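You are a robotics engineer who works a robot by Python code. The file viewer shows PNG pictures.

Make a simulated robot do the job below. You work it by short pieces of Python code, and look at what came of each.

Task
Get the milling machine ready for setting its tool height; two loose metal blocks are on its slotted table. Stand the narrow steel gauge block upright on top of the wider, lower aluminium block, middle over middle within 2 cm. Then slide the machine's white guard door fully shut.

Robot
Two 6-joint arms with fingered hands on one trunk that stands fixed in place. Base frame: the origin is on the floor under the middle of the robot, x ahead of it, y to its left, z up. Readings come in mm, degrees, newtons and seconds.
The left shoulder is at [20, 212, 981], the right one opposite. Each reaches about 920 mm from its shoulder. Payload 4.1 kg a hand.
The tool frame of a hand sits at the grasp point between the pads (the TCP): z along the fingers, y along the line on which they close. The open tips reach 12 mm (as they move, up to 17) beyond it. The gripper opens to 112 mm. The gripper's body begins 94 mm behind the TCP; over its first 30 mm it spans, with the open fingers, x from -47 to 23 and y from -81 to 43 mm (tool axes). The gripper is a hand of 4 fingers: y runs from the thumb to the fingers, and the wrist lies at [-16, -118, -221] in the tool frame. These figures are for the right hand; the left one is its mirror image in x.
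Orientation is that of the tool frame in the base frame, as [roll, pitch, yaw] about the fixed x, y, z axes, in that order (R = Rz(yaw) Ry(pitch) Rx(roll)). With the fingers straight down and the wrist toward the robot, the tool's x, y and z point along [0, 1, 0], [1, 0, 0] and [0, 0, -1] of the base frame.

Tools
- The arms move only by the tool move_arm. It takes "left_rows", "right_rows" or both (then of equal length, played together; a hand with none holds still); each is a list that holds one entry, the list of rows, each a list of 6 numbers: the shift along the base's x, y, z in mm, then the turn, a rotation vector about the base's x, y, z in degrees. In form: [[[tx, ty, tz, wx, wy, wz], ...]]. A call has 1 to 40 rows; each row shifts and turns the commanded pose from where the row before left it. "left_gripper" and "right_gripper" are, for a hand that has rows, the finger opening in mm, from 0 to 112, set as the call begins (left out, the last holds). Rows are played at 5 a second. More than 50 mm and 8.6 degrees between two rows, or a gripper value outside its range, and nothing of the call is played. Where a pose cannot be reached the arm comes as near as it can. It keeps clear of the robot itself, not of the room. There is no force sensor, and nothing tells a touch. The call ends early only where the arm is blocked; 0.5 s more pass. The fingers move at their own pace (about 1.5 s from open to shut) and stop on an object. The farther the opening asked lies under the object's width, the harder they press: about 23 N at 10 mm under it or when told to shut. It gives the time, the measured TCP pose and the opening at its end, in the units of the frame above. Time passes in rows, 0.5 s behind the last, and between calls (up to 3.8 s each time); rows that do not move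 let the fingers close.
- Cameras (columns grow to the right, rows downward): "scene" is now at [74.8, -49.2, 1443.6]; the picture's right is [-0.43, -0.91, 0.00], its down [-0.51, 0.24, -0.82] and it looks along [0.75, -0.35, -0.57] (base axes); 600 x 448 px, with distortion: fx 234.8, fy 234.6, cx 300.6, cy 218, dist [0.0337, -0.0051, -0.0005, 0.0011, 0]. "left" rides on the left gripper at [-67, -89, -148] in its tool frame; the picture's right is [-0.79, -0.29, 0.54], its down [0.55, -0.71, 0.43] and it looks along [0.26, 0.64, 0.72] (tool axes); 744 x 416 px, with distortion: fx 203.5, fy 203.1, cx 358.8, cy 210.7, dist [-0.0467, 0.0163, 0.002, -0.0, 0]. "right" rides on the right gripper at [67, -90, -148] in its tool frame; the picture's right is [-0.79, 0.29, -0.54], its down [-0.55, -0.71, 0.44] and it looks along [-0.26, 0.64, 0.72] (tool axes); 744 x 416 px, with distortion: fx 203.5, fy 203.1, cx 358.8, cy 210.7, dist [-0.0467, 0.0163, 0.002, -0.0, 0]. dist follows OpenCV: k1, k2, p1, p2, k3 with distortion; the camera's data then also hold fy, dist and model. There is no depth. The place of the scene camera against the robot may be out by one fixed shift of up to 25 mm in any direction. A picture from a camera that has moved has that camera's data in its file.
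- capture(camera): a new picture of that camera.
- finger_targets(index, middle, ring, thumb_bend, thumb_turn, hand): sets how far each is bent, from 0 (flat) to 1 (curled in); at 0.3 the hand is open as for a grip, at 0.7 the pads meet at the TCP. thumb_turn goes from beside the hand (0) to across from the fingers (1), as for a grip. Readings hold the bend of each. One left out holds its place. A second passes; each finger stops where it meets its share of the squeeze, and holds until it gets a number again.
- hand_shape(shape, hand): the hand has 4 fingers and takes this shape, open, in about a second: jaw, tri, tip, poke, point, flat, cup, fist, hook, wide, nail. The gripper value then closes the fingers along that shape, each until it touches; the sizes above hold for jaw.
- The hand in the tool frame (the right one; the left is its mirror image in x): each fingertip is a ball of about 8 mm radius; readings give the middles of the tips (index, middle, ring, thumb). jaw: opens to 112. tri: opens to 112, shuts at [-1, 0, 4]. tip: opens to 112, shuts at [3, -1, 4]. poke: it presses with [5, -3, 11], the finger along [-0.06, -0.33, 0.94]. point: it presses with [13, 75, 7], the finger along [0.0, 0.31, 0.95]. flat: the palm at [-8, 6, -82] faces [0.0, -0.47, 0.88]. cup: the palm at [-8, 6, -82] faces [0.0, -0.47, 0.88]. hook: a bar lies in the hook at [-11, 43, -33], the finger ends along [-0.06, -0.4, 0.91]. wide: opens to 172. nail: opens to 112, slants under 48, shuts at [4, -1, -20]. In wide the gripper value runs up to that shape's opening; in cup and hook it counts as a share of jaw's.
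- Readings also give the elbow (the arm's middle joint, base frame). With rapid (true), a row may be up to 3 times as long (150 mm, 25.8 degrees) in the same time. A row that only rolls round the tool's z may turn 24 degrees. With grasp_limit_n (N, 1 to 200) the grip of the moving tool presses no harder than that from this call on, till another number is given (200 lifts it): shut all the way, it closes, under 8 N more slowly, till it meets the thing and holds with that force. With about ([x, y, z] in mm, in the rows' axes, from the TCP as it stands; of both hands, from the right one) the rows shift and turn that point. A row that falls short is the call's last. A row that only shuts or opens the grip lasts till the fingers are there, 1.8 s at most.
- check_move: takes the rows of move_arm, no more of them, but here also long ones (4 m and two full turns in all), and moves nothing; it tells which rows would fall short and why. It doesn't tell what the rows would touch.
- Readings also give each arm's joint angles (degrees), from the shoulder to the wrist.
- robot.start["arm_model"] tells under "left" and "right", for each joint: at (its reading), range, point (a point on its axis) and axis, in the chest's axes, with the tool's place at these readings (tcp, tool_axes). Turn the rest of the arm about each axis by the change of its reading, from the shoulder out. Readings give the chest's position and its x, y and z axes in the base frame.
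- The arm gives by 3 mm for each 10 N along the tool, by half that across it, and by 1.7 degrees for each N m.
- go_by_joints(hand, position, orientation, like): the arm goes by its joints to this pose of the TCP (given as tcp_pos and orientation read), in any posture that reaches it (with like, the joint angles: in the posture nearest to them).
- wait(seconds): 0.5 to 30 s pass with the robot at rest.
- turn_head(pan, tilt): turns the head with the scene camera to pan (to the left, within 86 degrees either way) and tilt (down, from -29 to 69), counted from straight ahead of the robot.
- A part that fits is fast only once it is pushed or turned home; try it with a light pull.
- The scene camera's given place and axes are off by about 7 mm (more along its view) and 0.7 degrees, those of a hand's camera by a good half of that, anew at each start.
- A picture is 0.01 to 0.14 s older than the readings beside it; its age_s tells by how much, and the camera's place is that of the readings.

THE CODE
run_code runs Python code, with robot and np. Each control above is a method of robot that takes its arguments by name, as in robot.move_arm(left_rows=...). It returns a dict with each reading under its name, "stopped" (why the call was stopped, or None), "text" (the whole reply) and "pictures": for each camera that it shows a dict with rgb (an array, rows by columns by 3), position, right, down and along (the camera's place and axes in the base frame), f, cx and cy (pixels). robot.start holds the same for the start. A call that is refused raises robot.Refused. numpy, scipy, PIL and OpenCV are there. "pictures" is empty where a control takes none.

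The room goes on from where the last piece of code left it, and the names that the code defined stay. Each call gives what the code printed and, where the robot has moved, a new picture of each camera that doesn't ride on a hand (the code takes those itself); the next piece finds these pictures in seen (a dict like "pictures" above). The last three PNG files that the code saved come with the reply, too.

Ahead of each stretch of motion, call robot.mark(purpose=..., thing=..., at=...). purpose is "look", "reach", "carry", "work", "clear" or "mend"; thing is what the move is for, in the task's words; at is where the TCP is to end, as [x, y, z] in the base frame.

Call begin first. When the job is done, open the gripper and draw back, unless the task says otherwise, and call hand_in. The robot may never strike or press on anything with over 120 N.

Request:
begin()

```text
The code runs in /workdir/runs/start0.
time_s: 0.0
left_tcp_pos: [317.9, -41.7, 1249.0]
left_orientation: [180.0, 0.0, 63.2]
left_finger_gap: 111.3
left_shape: jaw
left_bend: [0.3, 0.3, 0.3, 0.3, 0.97]
left_fingertips: [[-12.1, 63.5, 4.4], [11.4, 64.3, 4.1], [34.0, 64.0, 0.2], [-0.2, -64.3, 2.3]]
left_joint angles: [-67.4, 11.0, 0.0, 85.4, -31.7, 73.7, 41.1]
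left_elbow: [61.4, 242.9, 1349.5]
right_tcp_pos: [306.3, -348.1, 1249.7]
right_orientation: [-180.0, -0.1, 63.2]
right_finger_gap: 111.6
right_shape: jaw
right_bend: [0.3, 0.3, 0.3, 0.3, 0.97]
right_fingertips: [[12.5, 63.1, 4.2], [-10.9, 63.8, 3.3], [-34.1, 64.5, 0.2], [-0.4, -64.2, 1.9]]
right_joint angles: [-36.5, -17.7, 0.0, 98.2, -48.1, 89.5, 53.0]
right_elbow: [-43.6, -383.8, 1308.8]
chest position: [0.1, 1.4, 980.8]
chest axes: [[1.0, 0.0, 0.0], [0.0, 1.0, 0.0], [0.0, 0.0, 1.0]]
head pan, tilt: [-25.2, 34.4]
at 0 s; pictures: scene
```

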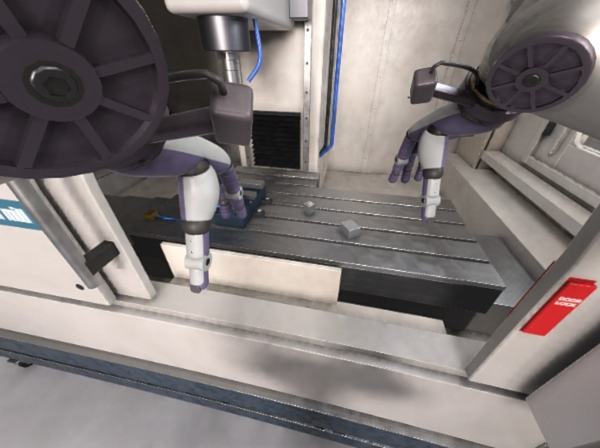

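```python
from PIL import Image
import cv2
print(robot.start.keys())
print(robot.start['arm_model'])
P={}
for c in ['scene','left','right']:
    r=robot.capture(camera=c)
    p=r['pictures'][c]; P[c]=p
    print(c,{k:v for k,v in p.items() if k!='rgb'})
    im=Image.fromarray(p['rgb']); im=im.resize((im.width*2,im.height*2),Image.LANCZOS); im.save(f'{c}0.png')
```

```text
dict_keys(['stopped', 'text', 'time_s', 'left_tcp_pos', 'left_orientation', 'left_finger_gap', 'left_shape', 'left_bend', 'left_fingertips', 'left_joint angles', 'left_elbow', 'right_tcp_pos', 'right_orientation', 'right_finger_gap', 'right_shape', 'right_bend', 'right_fingertips', 'right_joint angles', 'right_elbow', 'chest position', 'chest axes', 'head pan, tilt', 'pictures', 'arm_model'])
{'left': {'at': [-67.43, 10.97, 0.0, 85.37, -31.66, 73.66, 41.12], 'range': [[-129.0, 129.0], [-84.0, 118.0], [0.0, 0.0], [2.0, 147.0], [-164.0, 164.0], [-115.0, 115.0], [-172.0, 172.0]], 'point': [[20.0, 156.6, -151.4], [20.0, 211.9, 0.0], [28.2, 231.1, 109.7], [60.9, 242.5, 370.5], [96.7, 170.5, 424.6], [220.1, 25.9, 489.7], [257.7, 6.9, 433.9]], 'axis': [[0.0, 0.3429, 0.9394], [0.9234, 0.3605, -0.1316], [0.0, 0.0, 0.0], [0.9234, 0.3605, -0.1316], [-0.3814, 0.9, -0.211], [0.8083, 0.4355, 0.3964], [-0.5378, 0.2718, 0.7981]], 'slides': [False, False, False, False, False, False, False], 'tcp': [318.3, -42.2, 268.5], 'tool_axes': [[0.4512, 0.8924, 0.0002], [0.8924, -0.4512, 0.0009], [0.0009, -0.0003, -1.0]]}, 'right': {'at': [-36.45, -17.73, 0.0, 98.23, -48.12, 89.5, 53.04], 'range': [[-129.0, 129.0], [-84.0, 118.0], [0.0, 0.0], [2.0, 147.0], [-164.0, 164.0], [-115.0, 115.0], [-172.0, 172.0]], 'point': [[20.0, -156.6, -151.4], [20.0, -211.9, 0.0], [-7.3, -267.4, 93.0], [-43.3, -381.2, 327.4], [23.1, -352.5, 391.8],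 [193.3, -309.8, 489.8], [230.9, -328.7, 434.0]], 'axis': [[0.0, 0.3429, -0.9394], [-0.5942, 0.7556, 0.2758], [0.0, 0.0, 0.0], [-0.5942, 0.7556, 0.2758], [0.7933, 0.4939, 0.3559], [-0.2979, 0.8248, -0.4806], [0.5378, -0.271, -0.7984]], 'slides': [False, False, False, False, False, False, False], 'tcp': [306.4, -348.2, 268.6], 'tool_axes': [[0.4511, 0.8925, 0.0009], [0.8925, -0.4511, 0.0005], [0.0009, 0.0006, -1.0]]}}
scene {'position': array([  74.8,  -49.2, 1443.6]), 'right': array([-0.4255, -0.905 ,  0.    ]), 'down': array([-0.5117,  0.2406, -0.8248]), 'along': array([ 0.7464, -0.351 , -0.5654]), 'f': 234.8, 'cx': 300.6, 'cy': 218.0, 'fy': 234.6, 'dist': array([ 0.0337, -0.0051, -0.0005,  0.0011,  0.    ]), 'model': 'radial', 'age_s': 0.074}
left {'position': array([ 207.2,  -61.2, 1395.8]), 'right': array([-0.612 , -0.578 , -0.5398]), 'down': array([-0.3845,  0.814 , -0.4355]), 'along': array([ 0.691 , -0.059 , -0.7204]), 'f': 203.5, 'cx': 358.8, 'cy': 210.7, 'fy': 203.1, 'dist': array([-0.0467,  0.0163,  0.002 , -0.    ,  0.    ]), 'model': 'radial', 'age_s': 0.093}
right {'position': array([ 256.7, -247. , 1397.4]), 'right': array([-0.1018, -0.8366,  0.5383]), 'down': array([-0.8828, -0.1736, -0.4367]), 'along': array([ 0.4588, -0.5196, -0.7208]), 'f': 203.5, 'cx': 358.8, 'cy': 210.7, 'fy': 203.1, 'dist': array([-0.0467,  0.0163,  0.002 , -0.    ,  0.    ]), 'model': 'radial', 'age_s': 0.083}
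at 0 s; pictures: scene0.png, left0.png, right0.png
```

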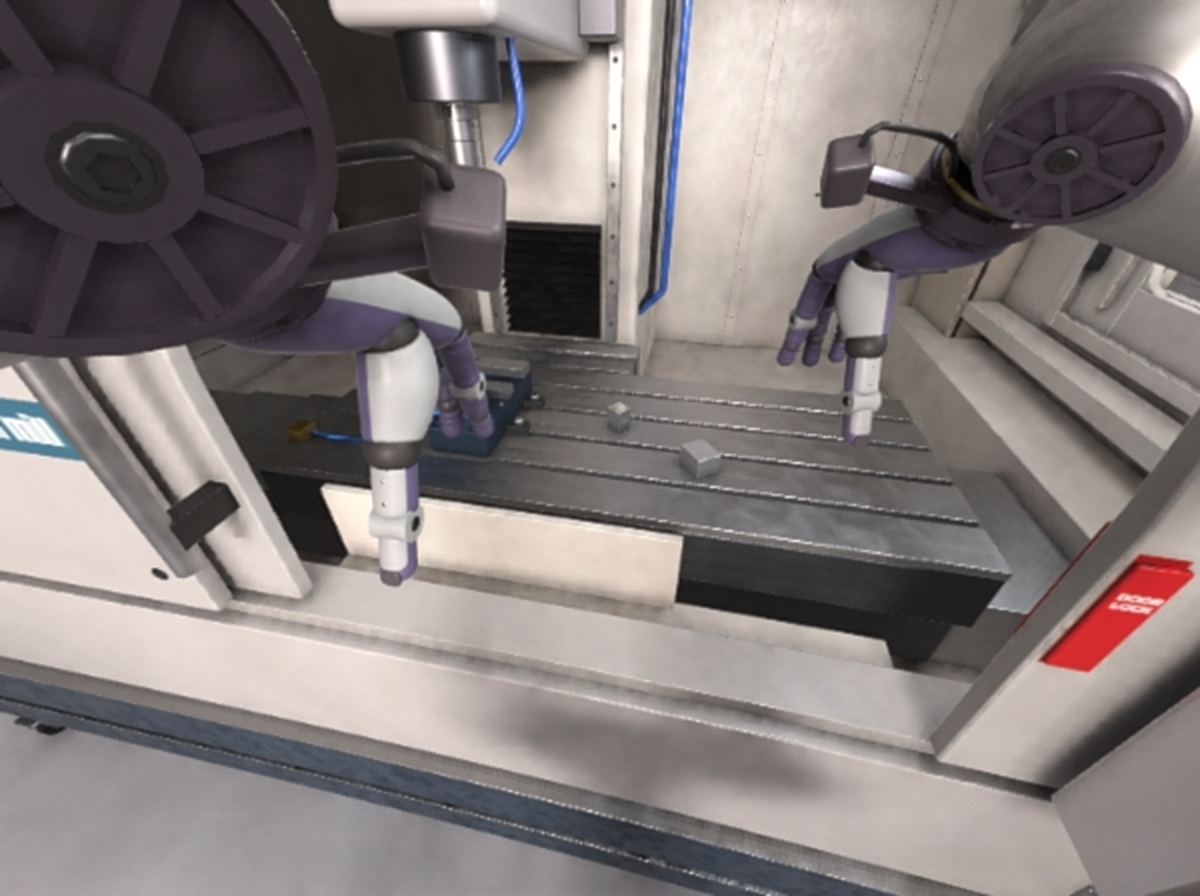

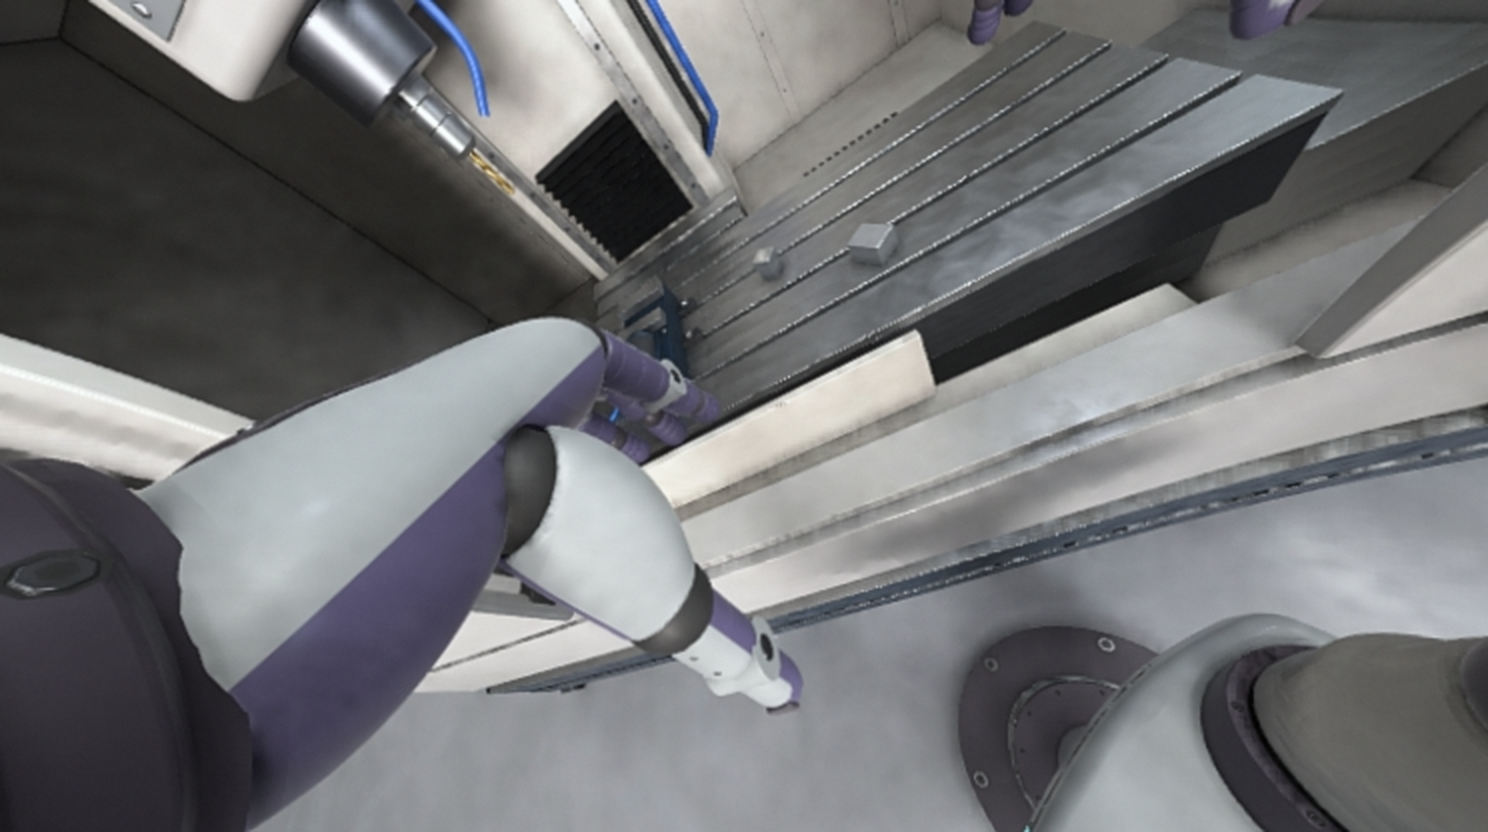

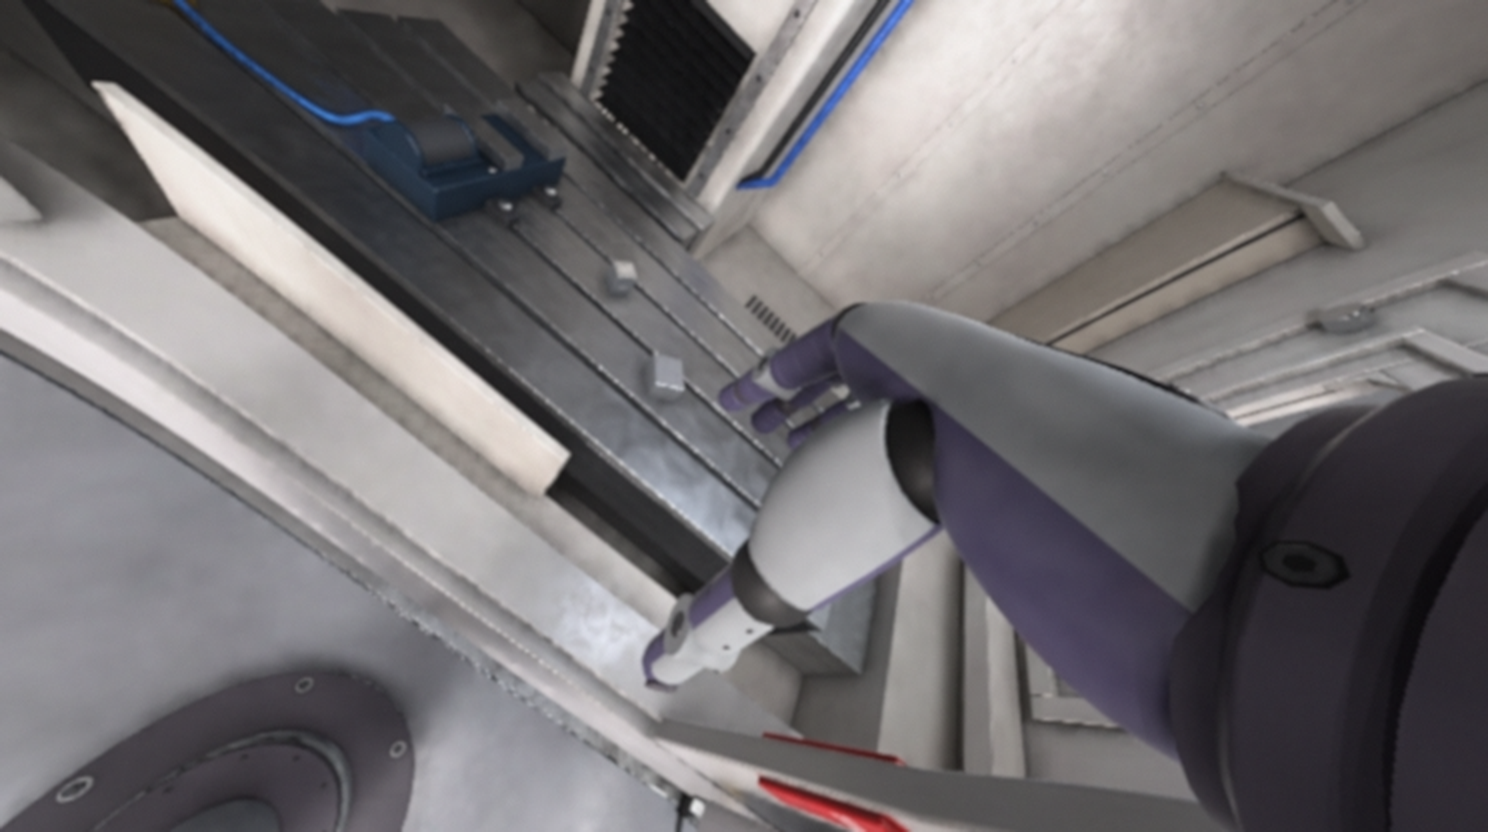

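```python
from scipy.spatial.transform import Rotation as Rot
from PIL import ImageDraw
def Kof(p): return np.array([[p['f'],0,p['cx']],[0,p.get('fy',p['f']),p['cy']],[0,0,1.]])
def Rc(p): return np.array([p['right'],p['down'],p['along']],float)
def ray(p,u,v):
    x=cv2.undistortPointsIter(np.array([[[u,v]]],float),Kof(p),np.array(p['dist'],float),None,None,(3,100,1e-9))[0,0]
    d=Rc(p).T@np.array([x[0],x[1],1.]); return np.array(p['position'],float),d/np.linalg.norm(d)
def proj(p,X):
    X=np.atleast_2d(np.array(X,float)); Y=(X-p['position'])@Rc(p).T
    uv,_=cv2.projectPoints(Y,np.zeros(3),np.zeros(3),Kof(p),np.array(p['dist'],float)); return uv[:,0]
def tri(obs):
    A=np.zeros((3,3));b=np.zeros(3);rs=[]
    for p,u,v in obs:
        o,d=ray(p,u,v);M=np.eye(3)-np.outer(d,d);A+=M;b+=M@o;rs.append((o,M))
    X=np.linalg.solve(A,b); return X.round(1),[round(float(np.linalg.norm(M@(X-o))),1) for o,M in rs]
def onz(p,u,v,z):
    o,d=ray(p,u,v); return (o+d*(z-o[2])/d[2]).round(1)
def onplane(p,u,v,n,c):
    o,d=ray(p,u,v); n=np.array(n,float); return (o+d*(c-n@o)/(n@d)).round(1)
def crop(p,box,s,fn=None,step=10,gamma=1.0,pts=None):
    x0,y0,x1,y1=box
    a=p['rgb'][y0:y1,x0:x1]
    a=(255*(a/255.)**gamma).astype(np.uint8)
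    im=Image.fromarray(a).resize(((x1-x0)*s,(y1-y0)*s),Image.BICUBIC)
    d=ImageDraw.Draw(im)
    for x in range((x0//step+1)*step,x1,step):
        X=(x-x0+.5)*s; d.line([(X,0),(X,8)],fill=(255,255,0)); d.text((X+2,8),str(x),fill=(255,255,0))
    for y in range((y0//step+1)*step,y1,step):
        Y=(y-y0+.5)*s; d.line([(0,Y),(8,Y)],fill=(255,255,0)); d.text((10,Y-5),str(y),fill=(255,255,0))
    if pts is not None:
        for u,v in pts:
            X=(u-x0+.5)*s;Y=(v-y0+.5)*s; d.ellipse([X-2,Y-2,X+2,Y+2],fill=(255,0,0))
    if fn: im.save(fn)
    return im
crop(P['scene'],(290,190,370,250),12,'a.png')
crop(P['left'],(370,100,460,150),12,'b.png')
crop(P['right'],(290,120,360,210),12,'c.png')
```

```text
at 0 s; pictures: a.png, b.png, c.png
```

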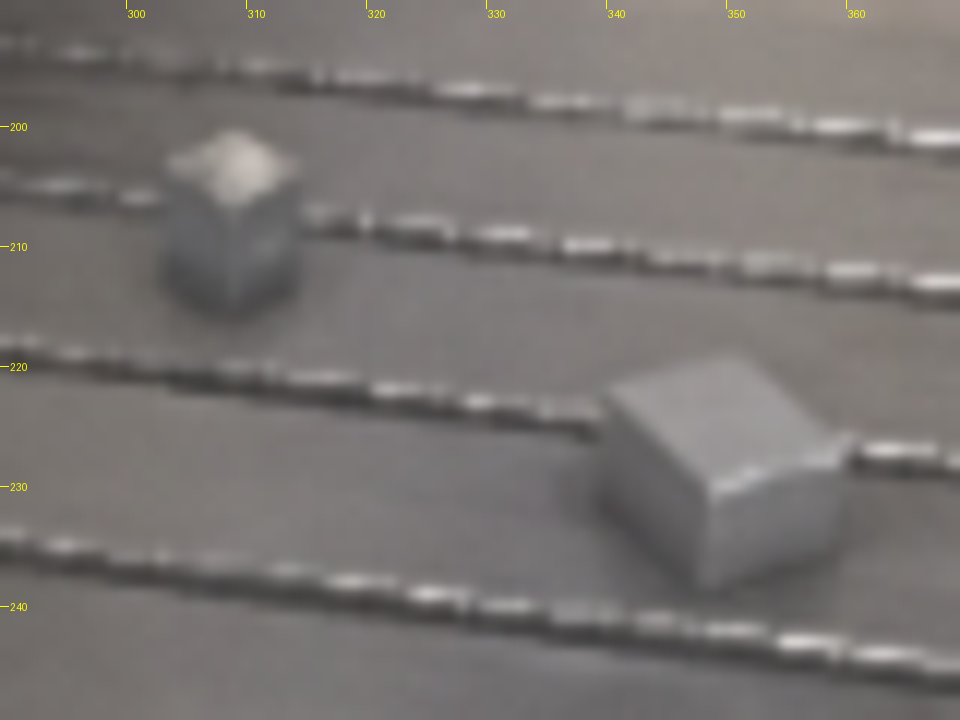

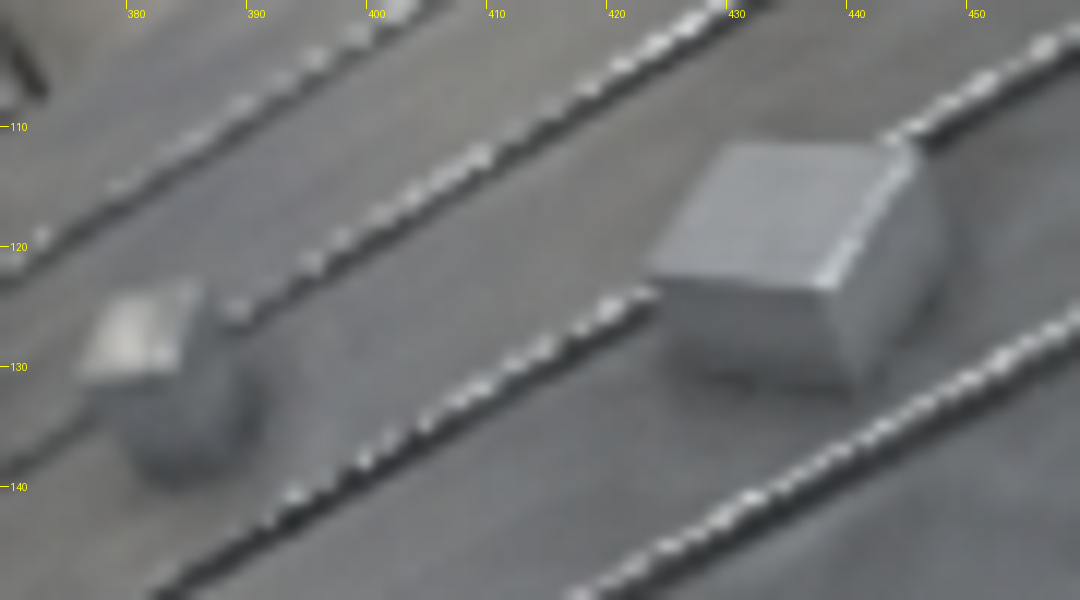

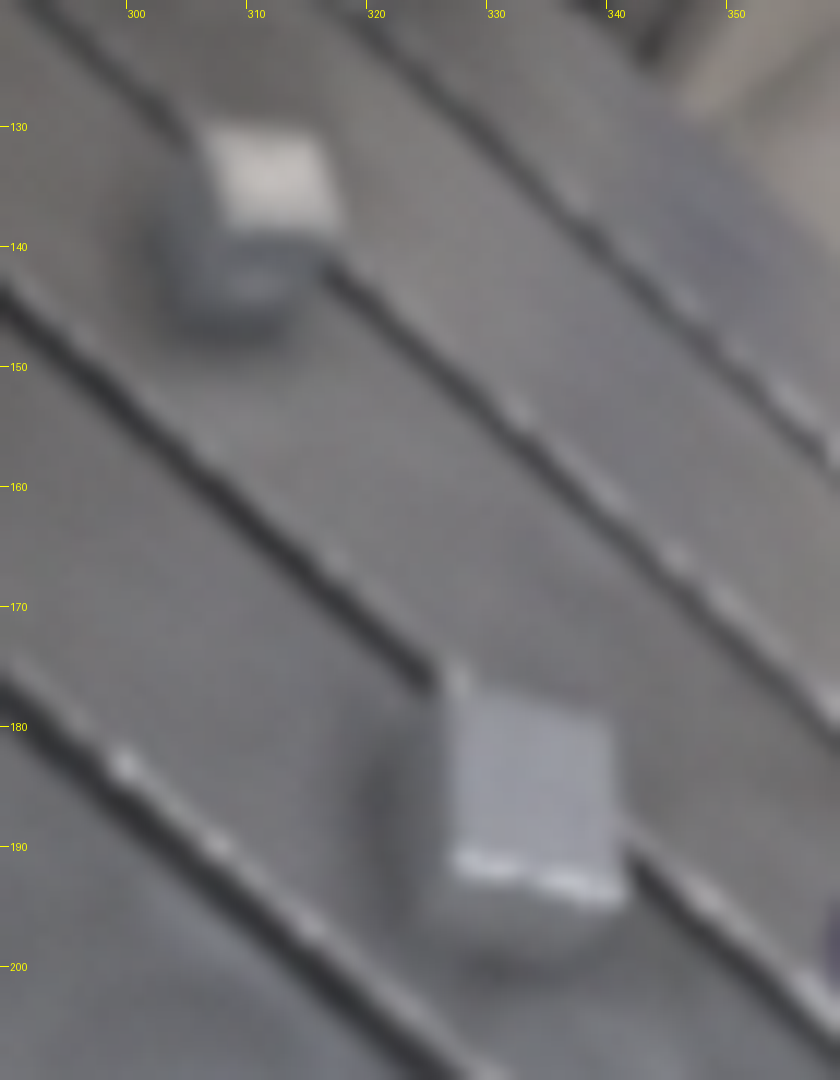

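```python
S,L,Rr=P['scene'],P['left'],P['right']
al=[((340,222),(423.5,122.3),(327,176.3)),((350.5,219),(430.3,111.3),(340,179)),((360,227.5),(445.5,111.7),(341.7,194.8)),((348.7,230.3),(438.5,123.5),(327.3,192))]
ga=[((303.3,203),(376,131),(306,130)),((309,200.3),(379,124),(315.5,130.3)),((314.5,203.3),(386.5,123),(318,138.5)),((309,206.5),(384,130.5),(308.5,138.7))]
for n,g in (('al',al),('ga',ga)):
    for s,l,r in g: print(n,tri([(S,*s),(L,*l),(Rr,*r)]),tri([(L,*l),(Rr,*r)]))
print('al bottom',tri([(S,348.5,238.5),(L,440.7,132)]))
print('table corner',tri([(S,504,287.5),(L,671,46.5)]))
print('white plate',tri([(S,341,268),(L,459,165.5),(Rr,285,228)]))
print('post bottom',tri([(S,468,380),(L,659,178.5),(Rr,327,368)]))
crop(S,(0,150,200,350),5,'a.png')
crop(S,(400,200,600,448),4,'b.png')
crop(L,(0,150,400,380),3,'c.png',step=20)
```

```text
al (array([ 652.8, -474.5,  933.2]), [10.5, 11.0, 0.6]) (array([ 682.9, -493.2,  895.6]), [2.1, 2.1])
al (array([ 657.8, -523.5,  930.7]), [10.3, 9.8, 1.8]) (array([ 683.7, -540.9,  899.5]), [2.3, 2.3])
al (array([ 603. , -528.2,  926.4]), [9.4, 8.7, 0.9]) (array([ 624.2, -545.2,  896.4]), [0.2, 0.2])
al (array([ 591.8, -471.1,  938. ]), [9.9, 10.3, 1.0]) (array([ 617.4, -490.1,  900.5]), [0.8, 0.8])
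ga (array([ 802.9, -395.3,  953.9]), [11.1, 11.0, 2.0]) (array([ 843.5, -407.6,  918.3]), [0.1, 0.1])
ga (array([ 819.2, -429.3,  951. ]), [10.1, 10.1, 0.3]) (array([ 854.6, -441.3,  920.9]), [1.9, 1.9])
ga (array([ 784.7, -437.4,  952. ]), [10.3, 10.3, 0.7]) (array([ 820.3, -451.5,  919.3]), [1.4, 1.4])
ga (array([ 769. , -404.4,  952.9]), [11.5, 11.5, 2.3]) (array([ 809.9, -418.9,  914.2]), [0.3, 0.3])
al bottom (array([ 599.2, -478.2,  893.5]), [11.6, 11.6])
table corner (array([ 237.1, -757.9,  888.1]), [8.3, 8.3])
white plate (array([ 466.9, -359.7,  918.9]), [10.5, 12.6, 2.2])
post bottom (array([ 136.7, -529.3,  771.1]), [8.3, 10.2, 2.1])
at 0 s; pictures: a.png, b.png, c.png
```

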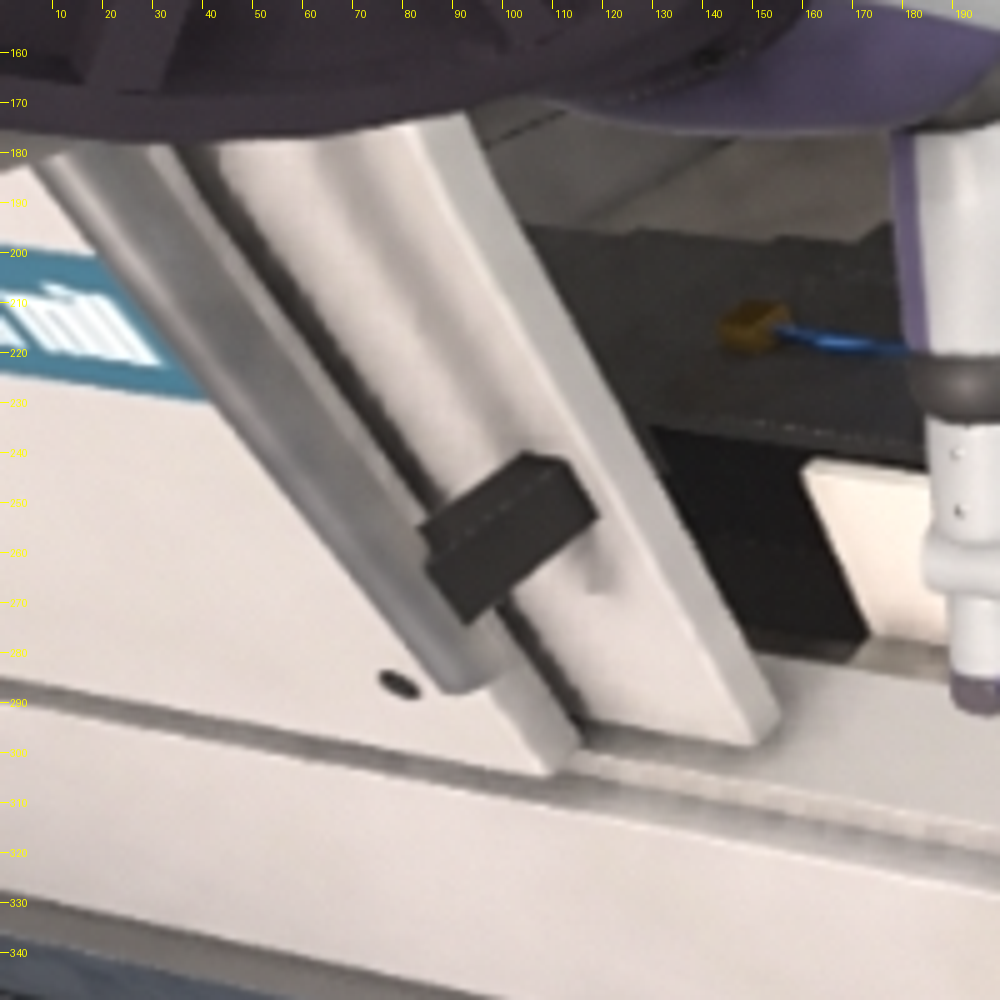

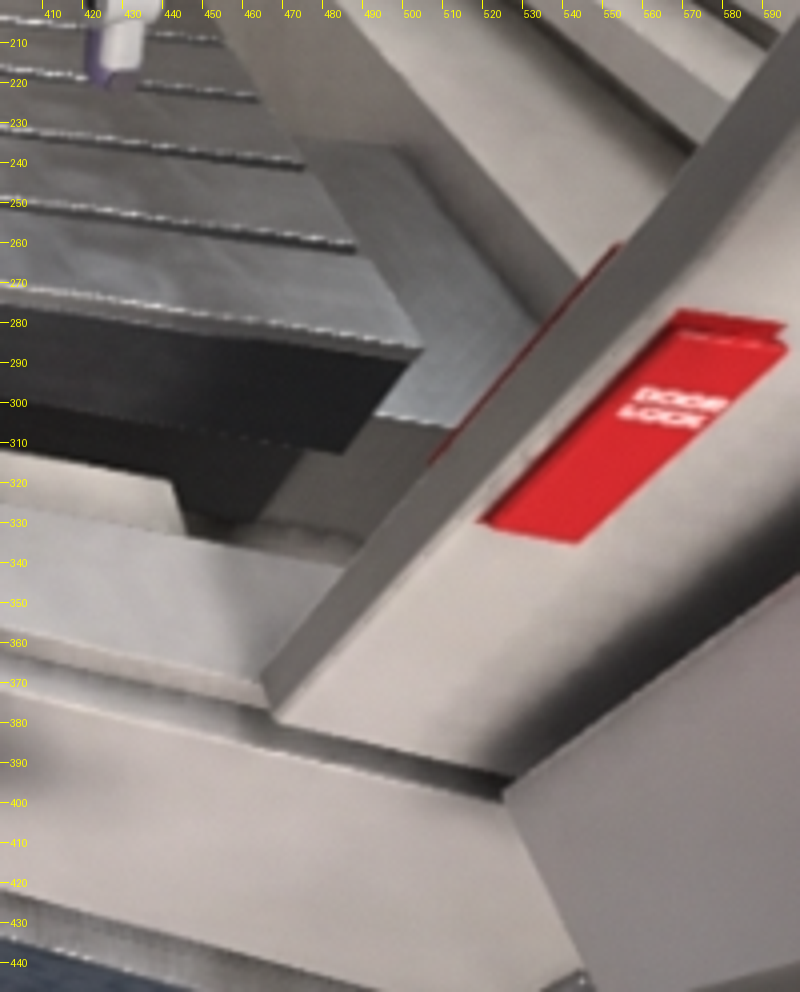

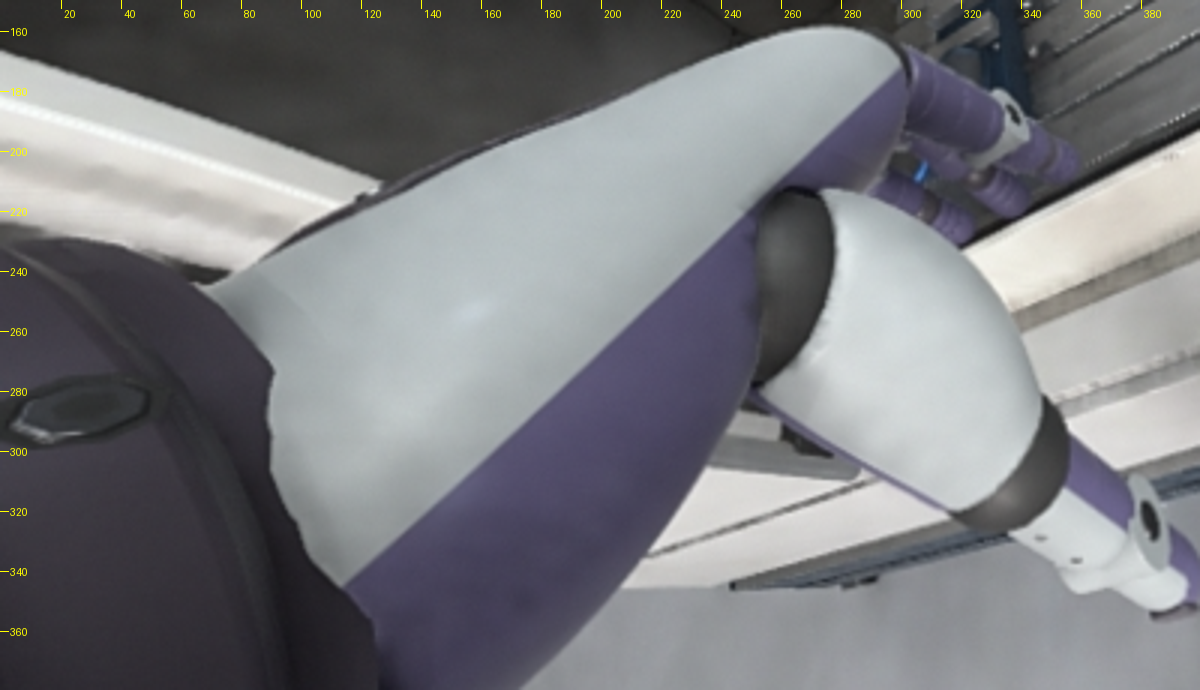

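```python
def Rof(o): return Rot.from_euler('xyz',o,degrees=True).as_matrix()
st=robot.start
def tipsW(r,h): return np.array(r[h+'_tcp_pos'])+np.array(r[h+'_fingertips'])@Rof(r[h+'_orientation']).T
tl,tr=tipsW(st,'left'),tipsW(st,'right')
print(tl,tr)
print(proj(S,tl),proj(S,tr)); print(proj(L,tl),proj(L,tr)); print(proj(Rr,tr))
crop(S,(170,170,280,310),7,'a.png',pts=proj(S,tl))
crop(S,(375,140,455,235),10,'b.png',pts=proj(S,tr))
crop(Rr,(300,170,440,360),5,'c.png',pts=proj(Rr,tr))
```

```text
[[ 369.12358123  -81.13101224 1244.6       ]
 [ 380.43327209  -60.51594754 1244.9       ]
 [ 390.35532876  -40.20824478 1248.8       ]
 [ 260.41655637  -12.8870913  1246.7       ]] [[ 368.26143092 -365.38652409 1245.521823  ]
 [ 358.33501438 -386.59001678 1246.38098095]
 [ 348.49704196 -407.61841985 1249.44048461]
 [ 248.81713488 -319.50773575 1247.79930476]]
[[234.61941264 221.99328011]
 [218.69778457 221.24691271]
 [202.55824909 218.91896163]
 [188.93308928 293.99434171]] [[386.82622004 184.41695995]
 [399.59424759 183.93729531]
 [412.66292118 182.37065115]
 [421.19345351 223.20479824]]
[[353.33926265 199.14572976]
 [336.5723914  210.4076032 ]
 [319.37121522 220.08407395]
 [387.21740311 329.73772083]] [[489.41142219  10.39929318]
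 [508.38191822  -7.02808487]
 [529.39910374 -29.15541371]
 [634.45629299  -6.60178863]]
[[364.22888021 200.09256557]
 [381.22542188 211.11394971]
 [398.50214051 220.72153428]
 [331.8047875  330.78214709]]
at 0 s; pictures: a.png, b.png, c.png
```

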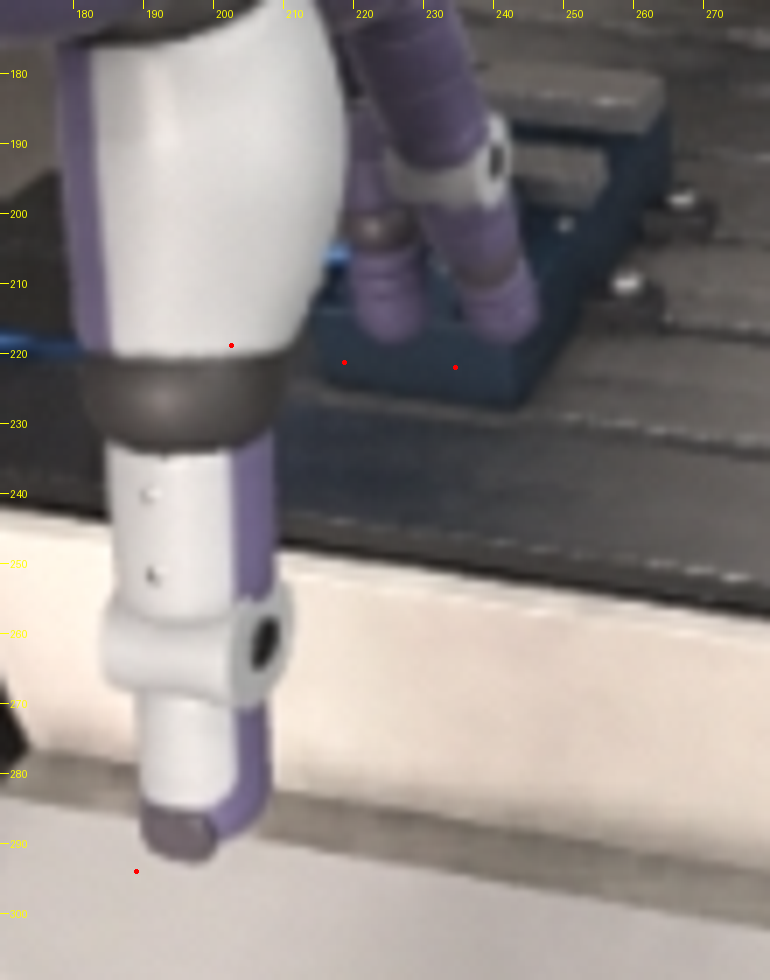

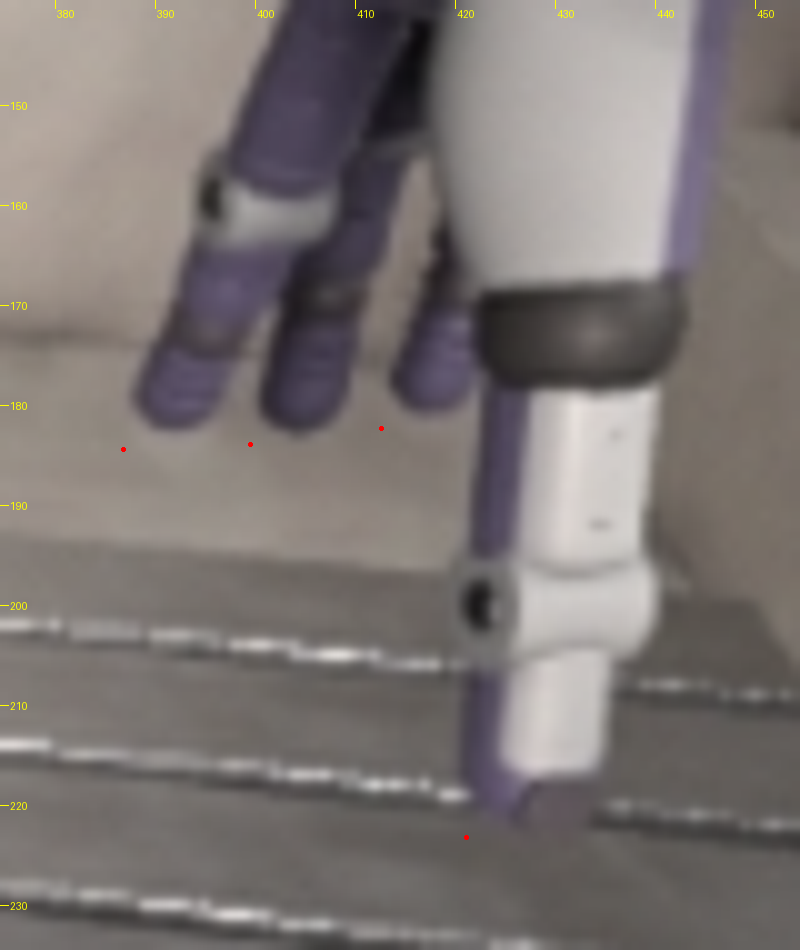

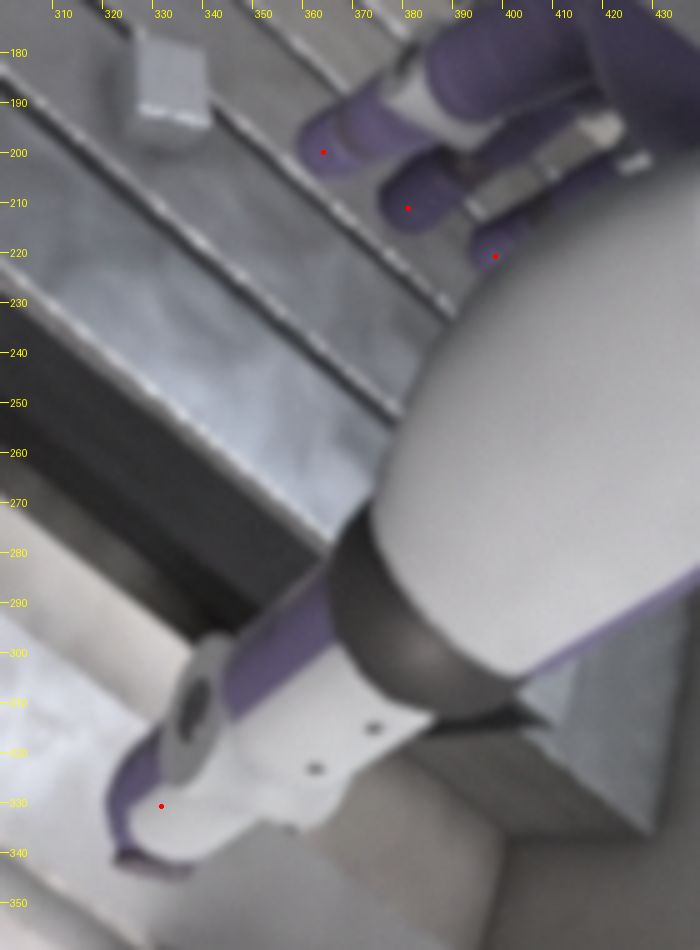

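```python
from scipy.optimize import least_squares
def adj(p,x,name):
    q=dict(p); R0=Rc(p)
    # x: rot(3, camera axes, deg), shift(3)
    R1=Rot.from_rotvec(np.radians(x[:3])).as_matrix()@R0
    q['right'],q['down'],q['along']=R1
    q['position']=np.array(p['position'])+(x[3:6] if name=='scene' else R0.T@x[3:6])
    return q
pics={'S':(S,'scene'),'L':(L,'left'),'R':(Rr,'right')}
tracks={}
for n,g in (('al',al),('ga',ga)):
    for i,(s,l,r) in enumerate(g): tracks[f'{n}{i}']={'S':s,'L':l,'R':r}
tracks['alb']={'S':(348.5,238.5),'L':(440.7,132)}
tracks['tc']={'S':(505,286.5),'L':(671,46.5)}
tracks['wp']={'S':(341,268),'L':(459,165.5),'R':(285,228)}
tracks['post']={'S':(468.5,379.5),'L':(659,178.5)}
tracks['bolt1']={'S':(259,210),'L':(346,166.5),'R':(253,103)}
tracks['bolt2']={'S':(267,198),'L':(342,151),'R':(275.5,96)}
tracks['vise']={'S':(243,227.5),'R':(218,110.5)}
tracks['wpl']={'S':(160,243.5),'R':(46.5,41.5)}
tracks['doorb']={'S':(151,298.5),'R':(20,110)}
known=[('S',tl[0],(241.3,213)),('S',tl[1],(225,213)),('S',tl[3],(199,283)),('S',tr[0],(392.3,178)),('S',tr[1],(404.7,178.3)),('S',tr[2],(417.7,176.3)),('S',tr[3],(427,216.5)),
('R',tr[0],(364.7,199.3)),('R',tr[1],(381,210.5)),('R',tr[2],(398.7,220))]
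ci={'scene':0,'left':1,'right':2}
def BA(verbose=True):
    names=list(tracks)
    X0=np.array([tri([(pics[k][0],*uv) for k,uv in tracks[n].items()])[0] for n in names])
    def f(x):
        c=x[:18].reshape(3,6); X=x[18:].reshape(-1,3)
        Q={k:adj(p,c[ci[nm]],nm) for k,(p,nm) in pics.items()}
        r=[c[0,:3]/0.45,c[0,3:]/13,c[1,:3]/0.25,c[1,3:]/2.5,c[2,:3]/0.25,c[2,3:]/2.5]
        for n,Xi in zip(names,X):
            for k,uv in tracks[n].items(): r.append((proj(Q[k],Xi)[0]-uv)/0.6)
        for k,Xi,uv in known: r.append((proj(Q[k],Xi)[0]-uv)/0.8)
        return np.concatenate(r)
    s=least_squares(f,np.r_[np.zeros(18),X0.ravel()],loss='soft_l1')
    c=s.x[:18].reshape(3,6); X=s.x[18:].reshape(-1,3)
    Q={k:adj(p,c[ci[nm]],nm) for k,(p,nm) in pics.items()}
    if verbose:
        print(c.round(2),s.cost)
        for n,Xi in zip(names,X): print(n,Xi.round(1),{k:(proj(Q[k],Xi)[0]-uv).round(1).tolist() for k,uv in tracks[n].items()})
        print([(proj(Q[k],Xi)[0]-uv).round(1).tolist() for k,Xi,uv in known])
    return c,dict(zip(names,X)),Q
C,XX,Q=BA()
```

```text
[[ 0.39  0.09  0.23 -1.97 10.47 -6.52]
 [-0.05 -0.11  0.21 -0.18 -3.12  0.45]
 [ 0.05  0.06 -0.17 -0.05  0.48 -0.89]] 12.529813451729389
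al0 [ 671.  -485.5  910.3] {'S': [0.0, -0.0], 'L': [-0.2, -0.1], 'R': [-0.0, 0.2]}
al1 [ 673.9 -534.5  910.5] {'S': [-0.2, -0.5], 'L': [-0.1, 0.2], 'R': [0.1, 0.5]}
al2 [ 616.2 -538.6  906.9] {'S': [0.1, -0.5], 'L': [0.5, 0.7], 'R': [0.1, -0.3]}
al3 [ 606.1 -481.   917. ] {'S': [0.4, 0.1], 'L': [0.0, 0.1], 'R': [-0.1, -0.2]}
ga0 [ 830.5 -404.2  929.1] {'S': [-0.3, -0.2], 'L': [0.4, 0.1], 'R': [0.1, -0.1]}
ga1 [ 845.2 -438.6  928.3] {'S': [-0.2, -0.7], 'L': [-0.0, 0.1], 'R': [0.0, 0.5]}
ga2 [ 810.4 -447.7  928.2] {'S': [0.0, -0.3], 'L': [-0.0, 0.1], 'R': [0.0, 0.2]}
ga3 [ 795.7 -414.1  927.4] {'S': [-0.1, 0.2], 'L': [0.2, -0.1], 'R': [0.0, -0.2]}
alb [ 630.  -503.4  851.9] {'S': [-0.2, 0.2], 'L': [0.0, -0.2]}
tc [ 239.  -772.4  874.3] {'S': [-0.1, 0.2], 'L': [-0.0, -0.1]}
wp [ 476.3 -365.5  897.3] {'S': [0.2, 0.7], 'L': [-0.4, -0.7], 'R': [-0.2, 0.0]}
post [ 135.1 -534.5  757.3] {'S': [-0.1, 0.1], 'L': [0.0, -0.1]}
bolt1 [ 902.4 -233.5  896.6] {'S': [0.2, 0.2], 'L': [-0.8, -0.2], 'R': [-0.1, 0.2]}
bolt2 [ 996.6 -297.7  891.3] {'S': [-0.2, -0.1], 'L': [0.4, 0.0], 'R': [0.1, -0.2]}
vise [ 845.5 -147.9  869.7] {'S': [0.2, 0.3], 'R': [-0.0, -0.2]}
wpl [829.  135.2 901.1] {'S': [0.3, 0.7], 'R': [0.1, -0.3]}
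doorb [775.8 217.  721.4] {'S': [-0.2, -0.3], 'R': [-0.0, 0.2]}
[[-0.1, 1.1], [0.4, 0.3], [-0.3, -0.6], [-0.4, 0.4], [0.0, -0.3], [0.1, 0.1], [0.4, -0.7], [-0.3, 0.2], [0.4, -0.1], [-0.1, -0.0]]
at 0 s; pictures: none, as the robot has not moved
```

```python
S2,L2,R2=Q['S'],Q['L'],Q['R']
def yawof(a,b): d=b-a; return round(float(np.degrees(np.arctan2(d[1],d[0]))),2)
a,b=onz(S2,505,286.5,872),onz(S2,131,235,872); print('table front',a,b,yawof(a,b))
a,b=onz(S2,488,261.3,872),onz(S2,244,229,872); print('slot',a,b,yawof(a,b))
a,b=onz(S2,468.5,379.5,757),onz(S2,110,304.5,757); print('sill',a,b,yawof(a,b))
th=np.radians(-35.3); n=np.array([np.cos(th),np.sin(th),0]); t=np.array([-np.sin(th),np.cos(th),0])
def M(X): X=np.array(X); return np.array([X@n,X@t,X[2]]).round(1)
def W(a,b,z): return a*n+b*t+np.array([0,0,z])
for nm,uv in dict(post_f=(468.5,379.5),post_b=(465,369),lpost_f=(110,304.5),lpost_b=(116,299),door_f=(151,298.5),door_b=(155.5,292),sillback=(170,283),sillback2=(485,341),corner=(525,393)).items():
    print(nm,M(onz(S2,*uv,757)))
print('handle bottom',tri([(S2,92,285),(L2,284,305)]))
print('bracket',tri([(S2,93,274.5),(L2,277,301)]))
print('spindle',tri([(S2,231,52),(L2,205,45)]))
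print('nozzle',tri([(S2,249,80),(L2,242,57)]))
print('ga bottom',onz(S2,309,216,872),'al bottom',onz(S2,348.5,238.5,872))
for k in XX: print(k,M(XX[k]))
crop(L,(220,270,310,340),10,'a.png')
```

```text
table front [ 240.  -776.6  872. ] [973.9 243.3 872. ] 54.26
slot [ 324.7 -835.9  872. ] [ 833.1 -148.4  872. ] 53.52
sill [ 135.2 -535.2  757. ] [770.3 321.2 757. ] 53.44
post_f [ 419.6 -358.7  757. ]
post_b [ 443.9 -359.6  757. ]
lpost_f [443.1 707.3 757. ]
lpost_b [464.6 705.5 757. ]
door_f [485.6 593.3 757. ]
door_b [511.7 596.5 757. ]
sillback [555.1 572.3 757. ]
sillback2 [ 534.1 -443.2  757. ]
corner [ 415.4 -478.7  757. ]
handle bottom (array([682.8, 281.7, 929.7]), [0.3, 0.3])
bracket (array([665.1, 258.2, 978.5]), [1.6, 1.6])
spindle (array([ 997.8, -222.9, 1435.7]), [3.9, 3.9])
nozzle (array([ 945.1, -258.2, 1364.8]), [2.8, 2.8])
ga bottom [ 807.1 -421.9  872. ] al bottom [ 611.7 -488.9  872. ]
al0 [828.2  -8.5 910.3]
al1 [858.9 -46.8 910.5]
al2 [814.1 -83.5 906.9]
al3 [772.6 -42.3 917. ]
ga0 [911.4 150.  929.1]
ga1 [943.3 130.4 928.3]
ga2 [920.1 102.9 928.2]
ga3 [888.7 121.8 927.4]
alb [805.1 -46.8 851.9]
tc [ 641.4 -492.3  874.3]
wp [599.9 -23.1 897.3]
post [ 419.1 -358.1  757.3]
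bolt1 [871.5 330.9 896.6]
bolt2 [985.4 332.9 891.3]
vise [775.5 367.9 869.7]
wpl [598.5 589.4 901.1]
doorb [507.8 625.5 721.4]
at 0 s; pictures: a.png
```

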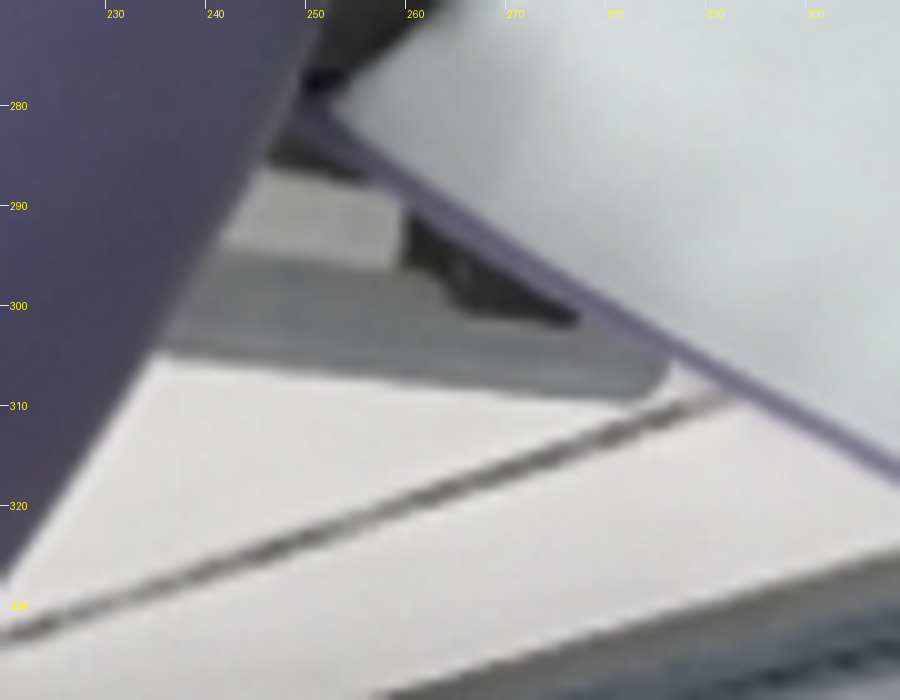

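```python
th=np.radians(-36.5); n=np.array([np.cos(th),np.sin(th),0]); t=np.array([-np.sin(th),np.cos(th),0]); ez=np.array([0,0,1.])
AM=st['arm_model']; CH=np.array([0,0,981.])
IDX=[0,1,3,4,5,6]
def fk(h,q):
    m=AM[h]; R=np.eye(3); p=np.zeros(3); pts=[]
    for i in range(7):
        a=np.array(m['axis'][i]); c=np.array(m['point'][i])
        pts.append(R@c+p+CH)
        if i==2: continue
        Ri=Rot.from_rotvec(a/np.linalg.norm(a)*np.radians(q[i]-m['at'][i])).as_matrix()
        p=R@(c-Ri@c)+p; R=R@Ri
    T=np.array(m['tool_axes']).T
    return R@np.array(m['tcp'])+p+CH, R@T, np.array(pts)
def ik(h,pos,R,q0):
    rg=np.array(AM[h]['range'])[IDX]
    def full(x): q=np.zeros(7); q[IDX]=x; return q
    def f(x):
        p,Rm,_=fk(h,full(x)); return np.r_[p-pos,200*Rot.from_matrix(Rm@R.T).as_rotvec()]
    s=least_squares(f,np.clip(np.array(q0,float)[IDX],rg[:,0]+.01,rg[:,1]-.01),bounds=(rg[:,0],rg[:,1]))
    return full(s.x),np.linalg.norm(s.fun)
def Rside(yaw,phi,roll=0):
    y_,p_=np.radians(yaw),np.radians(phi)
    z=np.array([np.cos(y_)*np.cos(p_),np.sin(y_)*np.cos(p_),-np.sin(p_)]); y=np.array([np.sin(y_),-np.cos(y_),0])
    return np.c_[np.cross(y,z),y,z]@Rot.from_euler('x',roll,degrees=True).as_matrix()
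qR=st['right_joint angles']; qL=st['left_joint angles']
print(fk('right',qR)[:2])
G=np.array([820.5,-426,910]); A=np.array([642,-510,948])
for phi in (30,35,40,45,50,55):
    R=Rside(19,phi)
    q,e=ik('right',G-8*R[:,2],R,qR); pts=fk('right',q)[2]
    q2,e2=ik('right',A-8*R[:,2],R,q); pts2=fk('right',q2)[2]
    print(phi,q.round(0),round(e,1),M(pts[3]),M(pts[5]),'|',q2.round(0),round(e2,1),M(pts2[3]),M(pts2[5]))
```

```text
(array([ 306.54293891, -347.82308142, 1249.70880592]), array([[ 4.49759547e-01,  8.93176305e-01,  8.36948972e-04],
       [ 8.93176357e-01, -4.49759446e-01,  5.02579968e-04],
       [ 7.83828251e-04,  4.88912849e-04, -1.00000011e+00]]))
30 [ 14.  54.   0.  52.  87. -13. -32.] 0.0 [ 477.2  -85.2 1130.1] [ 698.4   42.1 1010.3] | [ 21.  28.   0. 100.  17. -24.  38.] 0.0 [ 403.8 -185.6 1246.8] [ 604.9 -131.6 1048.3]
35 [  16.   53.    0.   69. -118.   19.  172.] 18.2 [ 477.5  -93.8 1133.1] [ 718.7   57.7 1049.4] | [  28.   26.    0.   99. -124.   11.  172.] 48.8 [ 399.2 -211.8 1247.3] [ 647.9 -105.1 1126.5]
40 [  15.   53.    0.   71. -120.   21.  172.] 3.3 [ 475.8  -94.3 1137.1] [ 712.8   60.6 1048.6] | [  28.   26.    0.  100. -126.   13.  172.] 34.0 [ 398.4 -210.8 1248.2] [ 643.2  -99.7 1123.9]
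45 [  13.   53.    0.   68. -105.   23.  156.] 0.0 [ 472.5  -80.9 1138.2] [ 717.2   69.3 1060.5] | [  27.   26.    0.  101. -128.   15.  172.] 19.0 [ 397.9 -210.  1248.9] [ 638.8  -95.  1120.9]
50 [ 10.  55.   0.  62. -86.  27. 135.] 0.0 [ 469.5  -60.7 1133. ] [ 725.    80.6 1075. ] | [  27.   26.    0.  102. -130.   17.  172.] 4.0 [ 397.6 -209.3 1249.3] [ 634.7  -90.9 1117.6]
55 [  8.  59.   0.  52. -70.  34. 116.] 0.0 [ 468.3  -37.8 1118.6] [ 733.5   93.  1088.4] | [  24.   26.    0.  102. -114.   20.  156.] 0.0 [ 397.6 -198.6 1251.2] [ 639.9  -80.7 1126.4]
at 0 s; pictures: none, as the robot has not moved
```

```python
def Rgen(yawy,lean,tilt):
    # closing line (tool y) at yaw yawy, fingers down; lean about closing line; tilt of the closing line
    R0=Rof([180,0,yawy+90])
    return R0@Rot.from_euler('x',-tilt,degrees=True).as_matrix()@Rot.from_euler('y',lean,degrees=True).as_matrix()
print(Rgen(19,0,20).round(2),Rgen(-71,35,0).round(2),Rside(19,55).round(2))
for yy,leans,tilts in ((19,(0,-10,-20,-30),(0,10,15,20)),(-71,(20,25,30,35),(0,-5,-10))):
  for le in leans:
    for ti in tilts:
        R=Rgen(yy,le,ti); q,e=ik('right',G-8*R[:,2],R,qR)
        print(yy,le,ti,q.round(0),round(e,1))
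for yy in (-110,-90,-71,-55,-40,-20):
    R=Rgen(yy,30,0); q,e=ik('right',A-8*R[:,2],R,qR); print('place',yy,q.round(0),round(e,1))
```

```text
[[-0.33  0.89  0.32]
 [ 0.95  0.31  0.11]
 [ 0.    0.34 -0.94]] [[ 0.77  0.33  0.54]
 [ 0.27 -0.95  0.19]
 [ 0.57  0.   -0.82]] [[ 0.77  0.33  0.54]
 [ 0.27 -0.95  0.19]
 [ 0.57  0.   -0.82]]
19 0 0 [  23.   66.    0.   18. -164.  -48.  125.] 63.7
19 0 10 [  24.   67.    0.   19. -157.  -46.  121.] 41.7
19 0 15 [  24.   68.    0.   20. -151.  -44.  116.] 31.6
19 0 20 [  25.   68.    0.   21. -144.  -43.  110.] 21.9
19 -10 0 [  8.  67.   0.  16. -11.  47. -34.] 48.0
19 -10 10 [  22.   67.    0.   19. -164.  -42.  120.] 26.9
19 -10 15 [  22.   68.    0.   18. -160.  -41.  118.] 15.8
19 -10 20 [  23.   68.    0.   20. -153.  -39.  113.] 5.3
19 -20 0 [  6.  68.   0.  18. -21.  44. -32.] 31.7
19 -20 10 [  8.  68.   0.  16. -12.  40. -37.] 10.9
19 -20 15 [  21.   62.    0.   33. -164.  -27.  115.] 6.9
19 -20 20 [  21.   58.    0.   46. -149.  -17.  100.] 0.0
19 -30 0 [  4.  69.   0.  21. -33.  40. -27.] 15.4
19 -30 10 [  6.  61.   0.  41. -38.  23. -16.] 0.0
19 -30 15 [ 11.  55.   0.  60. -81.   7.  29.] 0.0
19 -30 20 [  18.   56.    0.   54. -160.   -3.  106.] 2.9
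-71 20 0 [  4.  70.   0.  24. -56.  54.  89.] 20.5
-71 20 -5 [  4.  69.   0.  23. -50.  54.  86.] 28.2
-71 20 -10 [  5.  69.   0.  22. -44.  55.  84.] 36.2
-71 25 0 [  4.  70.   0.  24. -54.  51.  90.] 9.6
-71 25 -5 [  5.  69.   0.  23. -48.  52.  87.] 17.5
-71 25 -10 [  6.  68.   0.  22. -43.  53.  85.] 25.5
-71 30 0 [  5.  66.   0.  32. -56.  46.  97.] 0.0
-71 30 -5 [  6.  69.   0.  23. -46.  50.  88.] 6.7
-71 30 -10 [  6.  68.   0.  22. -41.  51.  86.] 14.8
-71 35 0 [  8.  59.   0.  52. -70.  34. 116.] 0.0
-71 35 -5 [  7.  62.   0.  39. -53.  40. 100.] 0.0
-71 35 -10 [  7.  69.   0.  22. -39.  48.  87.] 4.1
place -110 [  7.  38.   0.  85. -78.  63. 155.] 0.0
place -90 [ 13.  31.   0.  96. -89.  44. 149.] 0.0
place -71 [ 20.  28.   0.  99. -97.  25. 138.] 0.0
place -55 [ 23.  28.   0.  96. -82.  10. 110.] 0.0
place -40 [  35.   31.    0.   80. -152.  -20.  165.] 0.0
place -20 [ 27.  41.   0.  48.  19.  50. -12.] 0.0
at 0 s; pictures: none, as the robot has not moved
```

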